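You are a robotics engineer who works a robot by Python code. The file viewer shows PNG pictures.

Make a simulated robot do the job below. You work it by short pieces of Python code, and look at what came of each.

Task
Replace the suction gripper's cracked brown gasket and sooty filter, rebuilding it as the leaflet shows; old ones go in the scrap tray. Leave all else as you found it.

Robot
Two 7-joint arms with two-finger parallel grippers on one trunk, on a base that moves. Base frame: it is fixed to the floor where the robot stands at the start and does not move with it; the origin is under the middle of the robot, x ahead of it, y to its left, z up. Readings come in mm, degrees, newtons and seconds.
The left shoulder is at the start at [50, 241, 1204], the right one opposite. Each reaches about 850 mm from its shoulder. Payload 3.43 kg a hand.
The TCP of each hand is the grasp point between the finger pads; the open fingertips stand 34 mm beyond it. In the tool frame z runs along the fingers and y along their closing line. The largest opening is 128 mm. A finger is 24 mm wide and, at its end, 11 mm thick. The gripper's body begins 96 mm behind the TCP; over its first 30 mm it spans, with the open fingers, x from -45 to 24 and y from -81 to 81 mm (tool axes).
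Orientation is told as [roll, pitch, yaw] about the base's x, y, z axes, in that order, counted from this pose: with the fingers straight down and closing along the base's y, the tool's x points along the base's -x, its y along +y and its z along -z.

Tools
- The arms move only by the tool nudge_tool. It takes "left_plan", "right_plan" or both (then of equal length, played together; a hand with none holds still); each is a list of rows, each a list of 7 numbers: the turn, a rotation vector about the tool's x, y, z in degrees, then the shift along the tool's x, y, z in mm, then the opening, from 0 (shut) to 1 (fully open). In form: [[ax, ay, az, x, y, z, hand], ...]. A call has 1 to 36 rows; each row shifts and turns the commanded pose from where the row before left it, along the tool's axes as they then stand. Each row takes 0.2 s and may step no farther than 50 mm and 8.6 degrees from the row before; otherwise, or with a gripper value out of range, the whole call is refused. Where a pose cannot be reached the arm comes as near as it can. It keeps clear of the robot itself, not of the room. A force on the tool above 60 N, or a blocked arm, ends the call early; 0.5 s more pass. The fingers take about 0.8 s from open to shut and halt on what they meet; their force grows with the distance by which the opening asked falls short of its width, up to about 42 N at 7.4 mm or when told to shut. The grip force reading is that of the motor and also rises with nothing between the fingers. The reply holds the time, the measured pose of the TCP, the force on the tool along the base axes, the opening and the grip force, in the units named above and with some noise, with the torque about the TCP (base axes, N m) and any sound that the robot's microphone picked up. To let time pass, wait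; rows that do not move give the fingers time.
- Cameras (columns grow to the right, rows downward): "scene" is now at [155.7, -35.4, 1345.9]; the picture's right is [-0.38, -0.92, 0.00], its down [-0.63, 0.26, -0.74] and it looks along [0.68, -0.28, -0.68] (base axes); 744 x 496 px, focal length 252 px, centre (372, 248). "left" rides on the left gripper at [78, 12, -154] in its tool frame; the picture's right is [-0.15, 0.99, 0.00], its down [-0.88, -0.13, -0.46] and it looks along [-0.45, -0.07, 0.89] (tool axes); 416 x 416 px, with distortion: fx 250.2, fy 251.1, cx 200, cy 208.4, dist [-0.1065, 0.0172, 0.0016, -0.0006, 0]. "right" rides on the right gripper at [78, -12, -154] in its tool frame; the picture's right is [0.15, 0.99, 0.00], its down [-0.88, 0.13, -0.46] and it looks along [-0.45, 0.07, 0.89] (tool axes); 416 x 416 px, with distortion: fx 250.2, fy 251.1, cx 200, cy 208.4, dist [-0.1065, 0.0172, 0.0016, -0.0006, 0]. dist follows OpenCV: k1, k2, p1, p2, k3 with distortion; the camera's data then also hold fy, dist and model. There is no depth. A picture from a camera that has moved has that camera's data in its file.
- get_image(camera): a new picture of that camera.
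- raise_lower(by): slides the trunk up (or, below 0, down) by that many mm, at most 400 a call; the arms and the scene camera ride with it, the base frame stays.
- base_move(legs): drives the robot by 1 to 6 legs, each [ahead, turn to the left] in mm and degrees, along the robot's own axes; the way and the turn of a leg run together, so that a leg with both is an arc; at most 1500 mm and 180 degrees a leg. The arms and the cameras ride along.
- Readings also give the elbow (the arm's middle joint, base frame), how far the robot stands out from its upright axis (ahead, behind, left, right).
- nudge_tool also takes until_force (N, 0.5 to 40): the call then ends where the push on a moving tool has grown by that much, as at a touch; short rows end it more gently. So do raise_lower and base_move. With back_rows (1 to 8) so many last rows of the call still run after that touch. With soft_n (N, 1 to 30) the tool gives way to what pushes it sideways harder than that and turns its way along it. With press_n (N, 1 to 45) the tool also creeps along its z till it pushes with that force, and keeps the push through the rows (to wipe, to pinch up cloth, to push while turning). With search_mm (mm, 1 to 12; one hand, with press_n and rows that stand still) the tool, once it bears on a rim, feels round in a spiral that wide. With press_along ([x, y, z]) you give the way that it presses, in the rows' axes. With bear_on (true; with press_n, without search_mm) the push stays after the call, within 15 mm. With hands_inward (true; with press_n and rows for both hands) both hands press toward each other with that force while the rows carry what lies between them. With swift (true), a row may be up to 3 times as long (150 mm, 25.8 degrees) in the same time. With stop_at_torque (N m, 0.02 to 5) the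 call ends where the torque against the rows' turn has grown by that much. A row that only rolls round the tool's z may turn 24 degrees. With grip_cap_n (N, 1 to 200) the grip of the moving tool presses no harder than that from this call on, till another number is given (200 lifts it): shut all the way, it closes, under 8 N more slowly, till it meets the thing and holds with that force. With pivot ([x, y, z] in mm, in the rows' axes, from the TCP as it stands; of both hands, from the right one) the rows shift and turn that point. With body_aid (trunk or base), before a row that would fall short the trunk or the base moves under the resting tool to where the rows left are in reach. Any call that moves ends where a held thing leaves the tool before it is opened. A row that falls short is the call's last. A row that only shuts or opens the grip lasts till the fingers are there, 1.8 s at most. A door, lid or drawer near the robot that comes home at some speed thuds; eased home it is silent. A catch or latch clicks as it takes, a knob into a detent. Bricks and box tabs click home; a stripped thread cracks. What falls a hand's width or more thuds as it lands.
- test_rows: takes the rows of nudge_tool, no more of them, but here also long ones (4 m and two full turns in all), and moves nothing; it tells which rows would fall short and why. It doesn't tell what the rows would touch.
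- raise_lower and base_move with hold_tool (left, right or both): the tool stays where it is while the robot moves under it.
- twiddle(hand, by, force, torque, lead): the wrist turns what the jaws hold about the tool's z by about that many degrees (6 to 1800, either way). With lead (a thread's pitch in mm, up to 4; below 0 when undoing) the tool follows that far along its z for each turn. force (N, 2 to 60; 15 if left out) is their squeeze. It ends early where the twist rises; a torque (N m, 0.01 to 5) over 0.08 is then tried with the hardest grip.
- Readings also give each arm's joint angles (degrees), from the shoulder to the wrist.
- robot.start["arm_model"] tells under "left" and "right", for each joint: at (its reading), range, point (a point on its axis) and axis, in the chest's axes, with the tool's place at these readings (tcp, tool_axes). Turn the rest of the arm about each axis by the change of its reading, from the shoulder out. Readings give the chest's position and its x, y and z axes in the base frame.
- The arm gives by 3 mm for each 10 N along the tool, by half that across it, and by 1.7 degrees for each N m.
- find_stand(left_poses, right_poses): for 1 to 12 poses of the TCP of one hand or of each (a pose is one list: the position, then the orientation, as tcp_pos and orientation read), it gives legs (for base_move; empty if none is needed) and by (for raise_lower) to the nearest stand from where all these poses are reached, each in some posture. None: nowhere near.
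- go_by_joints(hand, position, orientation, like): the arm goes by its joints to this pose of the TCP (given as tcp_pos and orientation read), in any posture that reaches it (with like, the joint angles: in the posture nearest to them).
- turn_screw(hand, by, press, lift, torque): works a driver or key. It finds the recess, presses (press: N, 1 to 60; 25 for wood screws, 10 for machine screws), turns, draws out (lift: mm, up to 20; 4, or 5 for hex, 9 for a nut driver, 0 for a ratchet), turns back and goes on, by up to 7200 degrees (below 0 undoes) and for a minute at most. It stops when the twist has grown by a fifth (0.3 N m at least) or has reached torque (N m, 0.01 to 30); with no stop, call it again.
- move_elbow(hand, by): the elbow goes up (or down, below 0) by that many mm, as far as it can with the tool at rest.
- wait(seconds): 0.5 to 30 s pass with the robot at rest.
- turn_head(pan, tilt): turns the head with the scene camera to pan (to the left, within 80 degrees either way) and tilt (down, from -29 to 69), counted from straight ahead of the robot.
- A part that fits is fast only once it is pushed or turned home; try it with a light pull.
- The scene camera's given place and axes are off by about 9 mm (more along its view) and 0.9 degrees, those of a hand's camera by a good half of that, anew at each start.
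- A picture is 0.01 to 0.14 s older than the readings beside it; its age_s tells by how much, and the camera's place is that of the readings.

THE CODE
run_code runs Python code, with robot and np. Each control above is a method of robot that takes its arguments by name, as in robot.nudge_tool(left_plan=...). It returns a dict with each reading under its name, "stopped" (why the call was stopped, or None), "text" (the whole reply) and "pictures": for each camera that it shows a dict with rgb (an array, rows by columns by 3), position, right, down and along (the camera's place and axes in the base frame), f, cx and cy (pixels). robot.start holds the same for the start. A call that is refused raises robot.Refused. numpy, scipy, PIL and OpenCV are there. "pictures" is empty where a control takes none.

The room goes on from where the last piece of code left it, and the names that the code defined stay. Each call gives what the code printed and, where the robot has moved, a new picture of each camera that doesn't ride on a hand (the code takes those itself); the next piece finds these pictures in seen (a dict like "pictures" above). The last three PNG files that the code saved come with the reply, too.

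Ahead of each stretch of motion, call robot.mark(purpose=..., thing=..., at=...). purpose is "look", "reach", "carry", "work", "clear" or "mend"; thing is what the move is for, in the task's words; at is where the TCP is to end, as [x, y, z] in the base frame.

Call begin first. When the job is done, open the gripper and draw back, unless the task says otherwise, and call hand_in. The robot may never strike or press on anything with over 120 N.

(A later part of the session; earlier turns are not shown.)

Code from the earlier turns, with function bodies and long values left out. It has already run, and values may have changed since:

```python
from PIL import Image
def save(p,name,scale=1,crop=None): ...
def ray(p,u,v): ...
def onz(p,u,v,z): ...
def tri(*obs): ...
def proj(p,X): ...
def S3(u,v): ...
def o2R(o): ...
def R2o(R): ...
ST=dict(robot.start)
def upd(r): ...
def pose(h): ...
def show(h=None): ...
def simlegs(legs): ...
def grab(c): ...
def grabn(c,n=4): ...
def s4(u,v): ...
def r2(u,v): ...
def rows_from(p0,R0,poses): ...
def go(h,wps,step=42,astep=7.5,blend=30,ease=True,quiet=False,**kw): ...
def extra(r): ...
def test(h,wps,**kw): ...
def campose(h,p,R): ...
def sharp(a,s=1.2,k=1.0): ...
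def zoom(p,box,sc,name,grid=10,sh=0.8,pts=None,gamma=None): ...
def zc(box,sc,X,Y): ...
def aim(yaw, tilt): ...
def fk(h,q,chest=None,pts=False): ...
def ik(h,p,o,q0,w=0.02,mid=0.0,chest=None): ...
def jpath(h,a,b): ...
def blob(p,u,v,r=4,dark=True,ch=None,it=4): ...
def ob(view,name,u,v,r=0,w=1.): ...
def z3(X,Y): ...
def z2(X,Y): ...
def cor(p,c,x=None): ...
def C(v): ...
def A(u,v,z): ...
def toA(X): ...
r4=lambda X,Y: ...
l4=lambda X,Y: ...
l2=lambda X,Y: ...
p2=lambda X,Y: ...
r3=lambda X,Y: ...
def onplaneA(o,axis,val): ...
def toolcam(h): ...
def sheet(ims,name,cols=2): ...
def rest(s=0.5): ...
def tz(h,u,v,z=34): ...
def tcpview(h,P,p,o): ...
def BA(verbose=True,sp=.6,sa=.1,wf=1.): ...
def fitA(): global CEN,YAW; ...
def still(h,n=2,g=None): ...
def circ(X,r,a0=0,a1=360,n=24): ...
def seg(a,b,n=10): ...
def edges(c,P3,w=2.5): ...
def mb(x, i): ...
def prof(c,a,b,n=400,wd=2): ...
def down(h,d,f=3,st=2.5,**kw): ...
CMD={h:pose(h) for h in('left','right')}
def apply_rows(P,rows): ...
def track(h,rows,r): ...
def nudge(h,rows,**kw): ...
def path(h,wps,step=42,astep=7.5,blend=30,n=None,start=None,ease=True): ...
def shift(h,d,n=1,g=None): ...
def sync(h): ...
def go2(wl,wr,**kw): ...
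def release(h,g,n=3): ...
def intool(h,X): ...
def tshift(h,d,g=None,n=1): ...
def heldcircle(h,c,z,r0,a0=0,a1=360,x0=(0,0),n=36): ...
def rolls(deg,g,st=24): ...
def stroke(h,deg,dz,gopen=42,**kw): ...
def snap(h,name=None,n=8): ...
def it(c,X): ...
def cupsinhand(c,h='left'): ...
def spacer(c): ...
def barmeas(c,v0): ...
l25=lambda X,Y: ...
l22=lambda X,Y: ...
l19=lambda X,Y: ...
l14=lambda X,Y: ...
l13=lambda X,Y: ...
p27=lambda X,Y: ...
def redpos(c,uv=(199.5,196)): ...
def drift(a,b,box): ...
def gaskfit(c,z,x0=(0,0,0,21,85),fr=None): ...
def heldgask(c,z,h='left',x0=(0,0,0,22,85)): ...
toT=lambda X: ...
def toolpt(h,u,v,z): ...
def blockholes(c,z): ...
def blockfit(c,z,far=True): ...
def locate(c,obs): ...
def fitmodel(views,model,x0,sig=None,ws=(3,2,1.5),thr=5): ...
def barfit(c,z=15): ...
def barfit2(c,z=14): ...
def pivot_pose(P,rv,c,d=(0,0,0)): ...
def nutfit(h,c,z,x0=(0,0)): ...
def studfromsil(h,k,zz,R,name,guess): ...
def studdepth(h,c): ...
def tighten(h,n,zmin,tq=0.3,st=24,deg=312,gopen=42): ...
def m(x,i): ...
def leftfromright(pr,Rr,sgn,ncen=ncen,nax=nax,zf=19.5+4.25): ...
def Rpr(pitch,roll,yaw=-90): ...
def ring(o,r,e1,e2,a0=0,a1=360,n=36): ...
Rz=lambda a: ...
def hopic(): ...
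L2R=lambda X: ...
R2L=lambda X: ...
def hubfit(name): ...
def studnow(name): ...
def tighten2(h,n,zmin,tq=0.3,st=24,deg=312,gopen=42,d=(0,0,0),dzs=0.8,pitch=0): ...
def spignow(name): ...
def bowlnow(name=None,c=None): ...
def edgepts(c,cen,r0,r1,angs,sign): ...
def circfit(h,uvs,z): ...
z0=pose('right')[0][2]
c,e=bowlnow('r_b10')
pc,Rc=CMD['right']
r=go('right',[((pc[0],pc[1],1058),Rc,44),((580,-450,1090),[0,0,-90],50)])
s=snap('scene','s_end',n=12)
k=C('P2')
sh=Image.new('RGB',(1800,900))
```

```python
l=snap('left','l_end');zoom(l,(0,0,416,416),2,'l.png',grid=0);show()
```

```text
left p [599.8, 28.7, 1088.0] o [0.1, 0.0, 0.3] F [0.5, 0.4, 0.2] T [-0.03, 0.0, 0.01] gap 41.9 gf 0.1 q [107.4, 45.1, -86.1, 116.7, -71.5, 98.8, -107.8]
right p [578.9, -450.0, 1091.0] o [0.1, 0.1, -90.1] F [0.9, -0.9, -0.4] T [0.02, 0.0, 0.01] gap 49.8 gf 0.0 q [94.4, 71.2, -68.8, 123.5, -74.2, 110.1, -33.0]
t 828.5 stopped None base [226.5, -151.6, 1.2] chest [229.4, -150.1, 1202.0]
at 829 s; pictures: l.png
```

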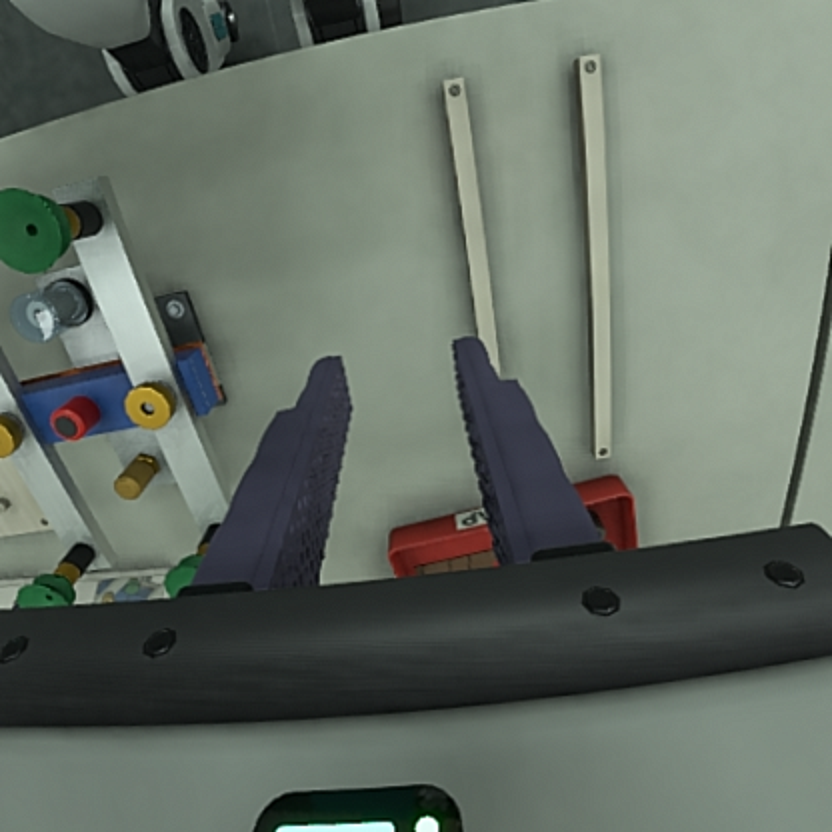

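Request:
hand_in()

```text
Handed in.
```

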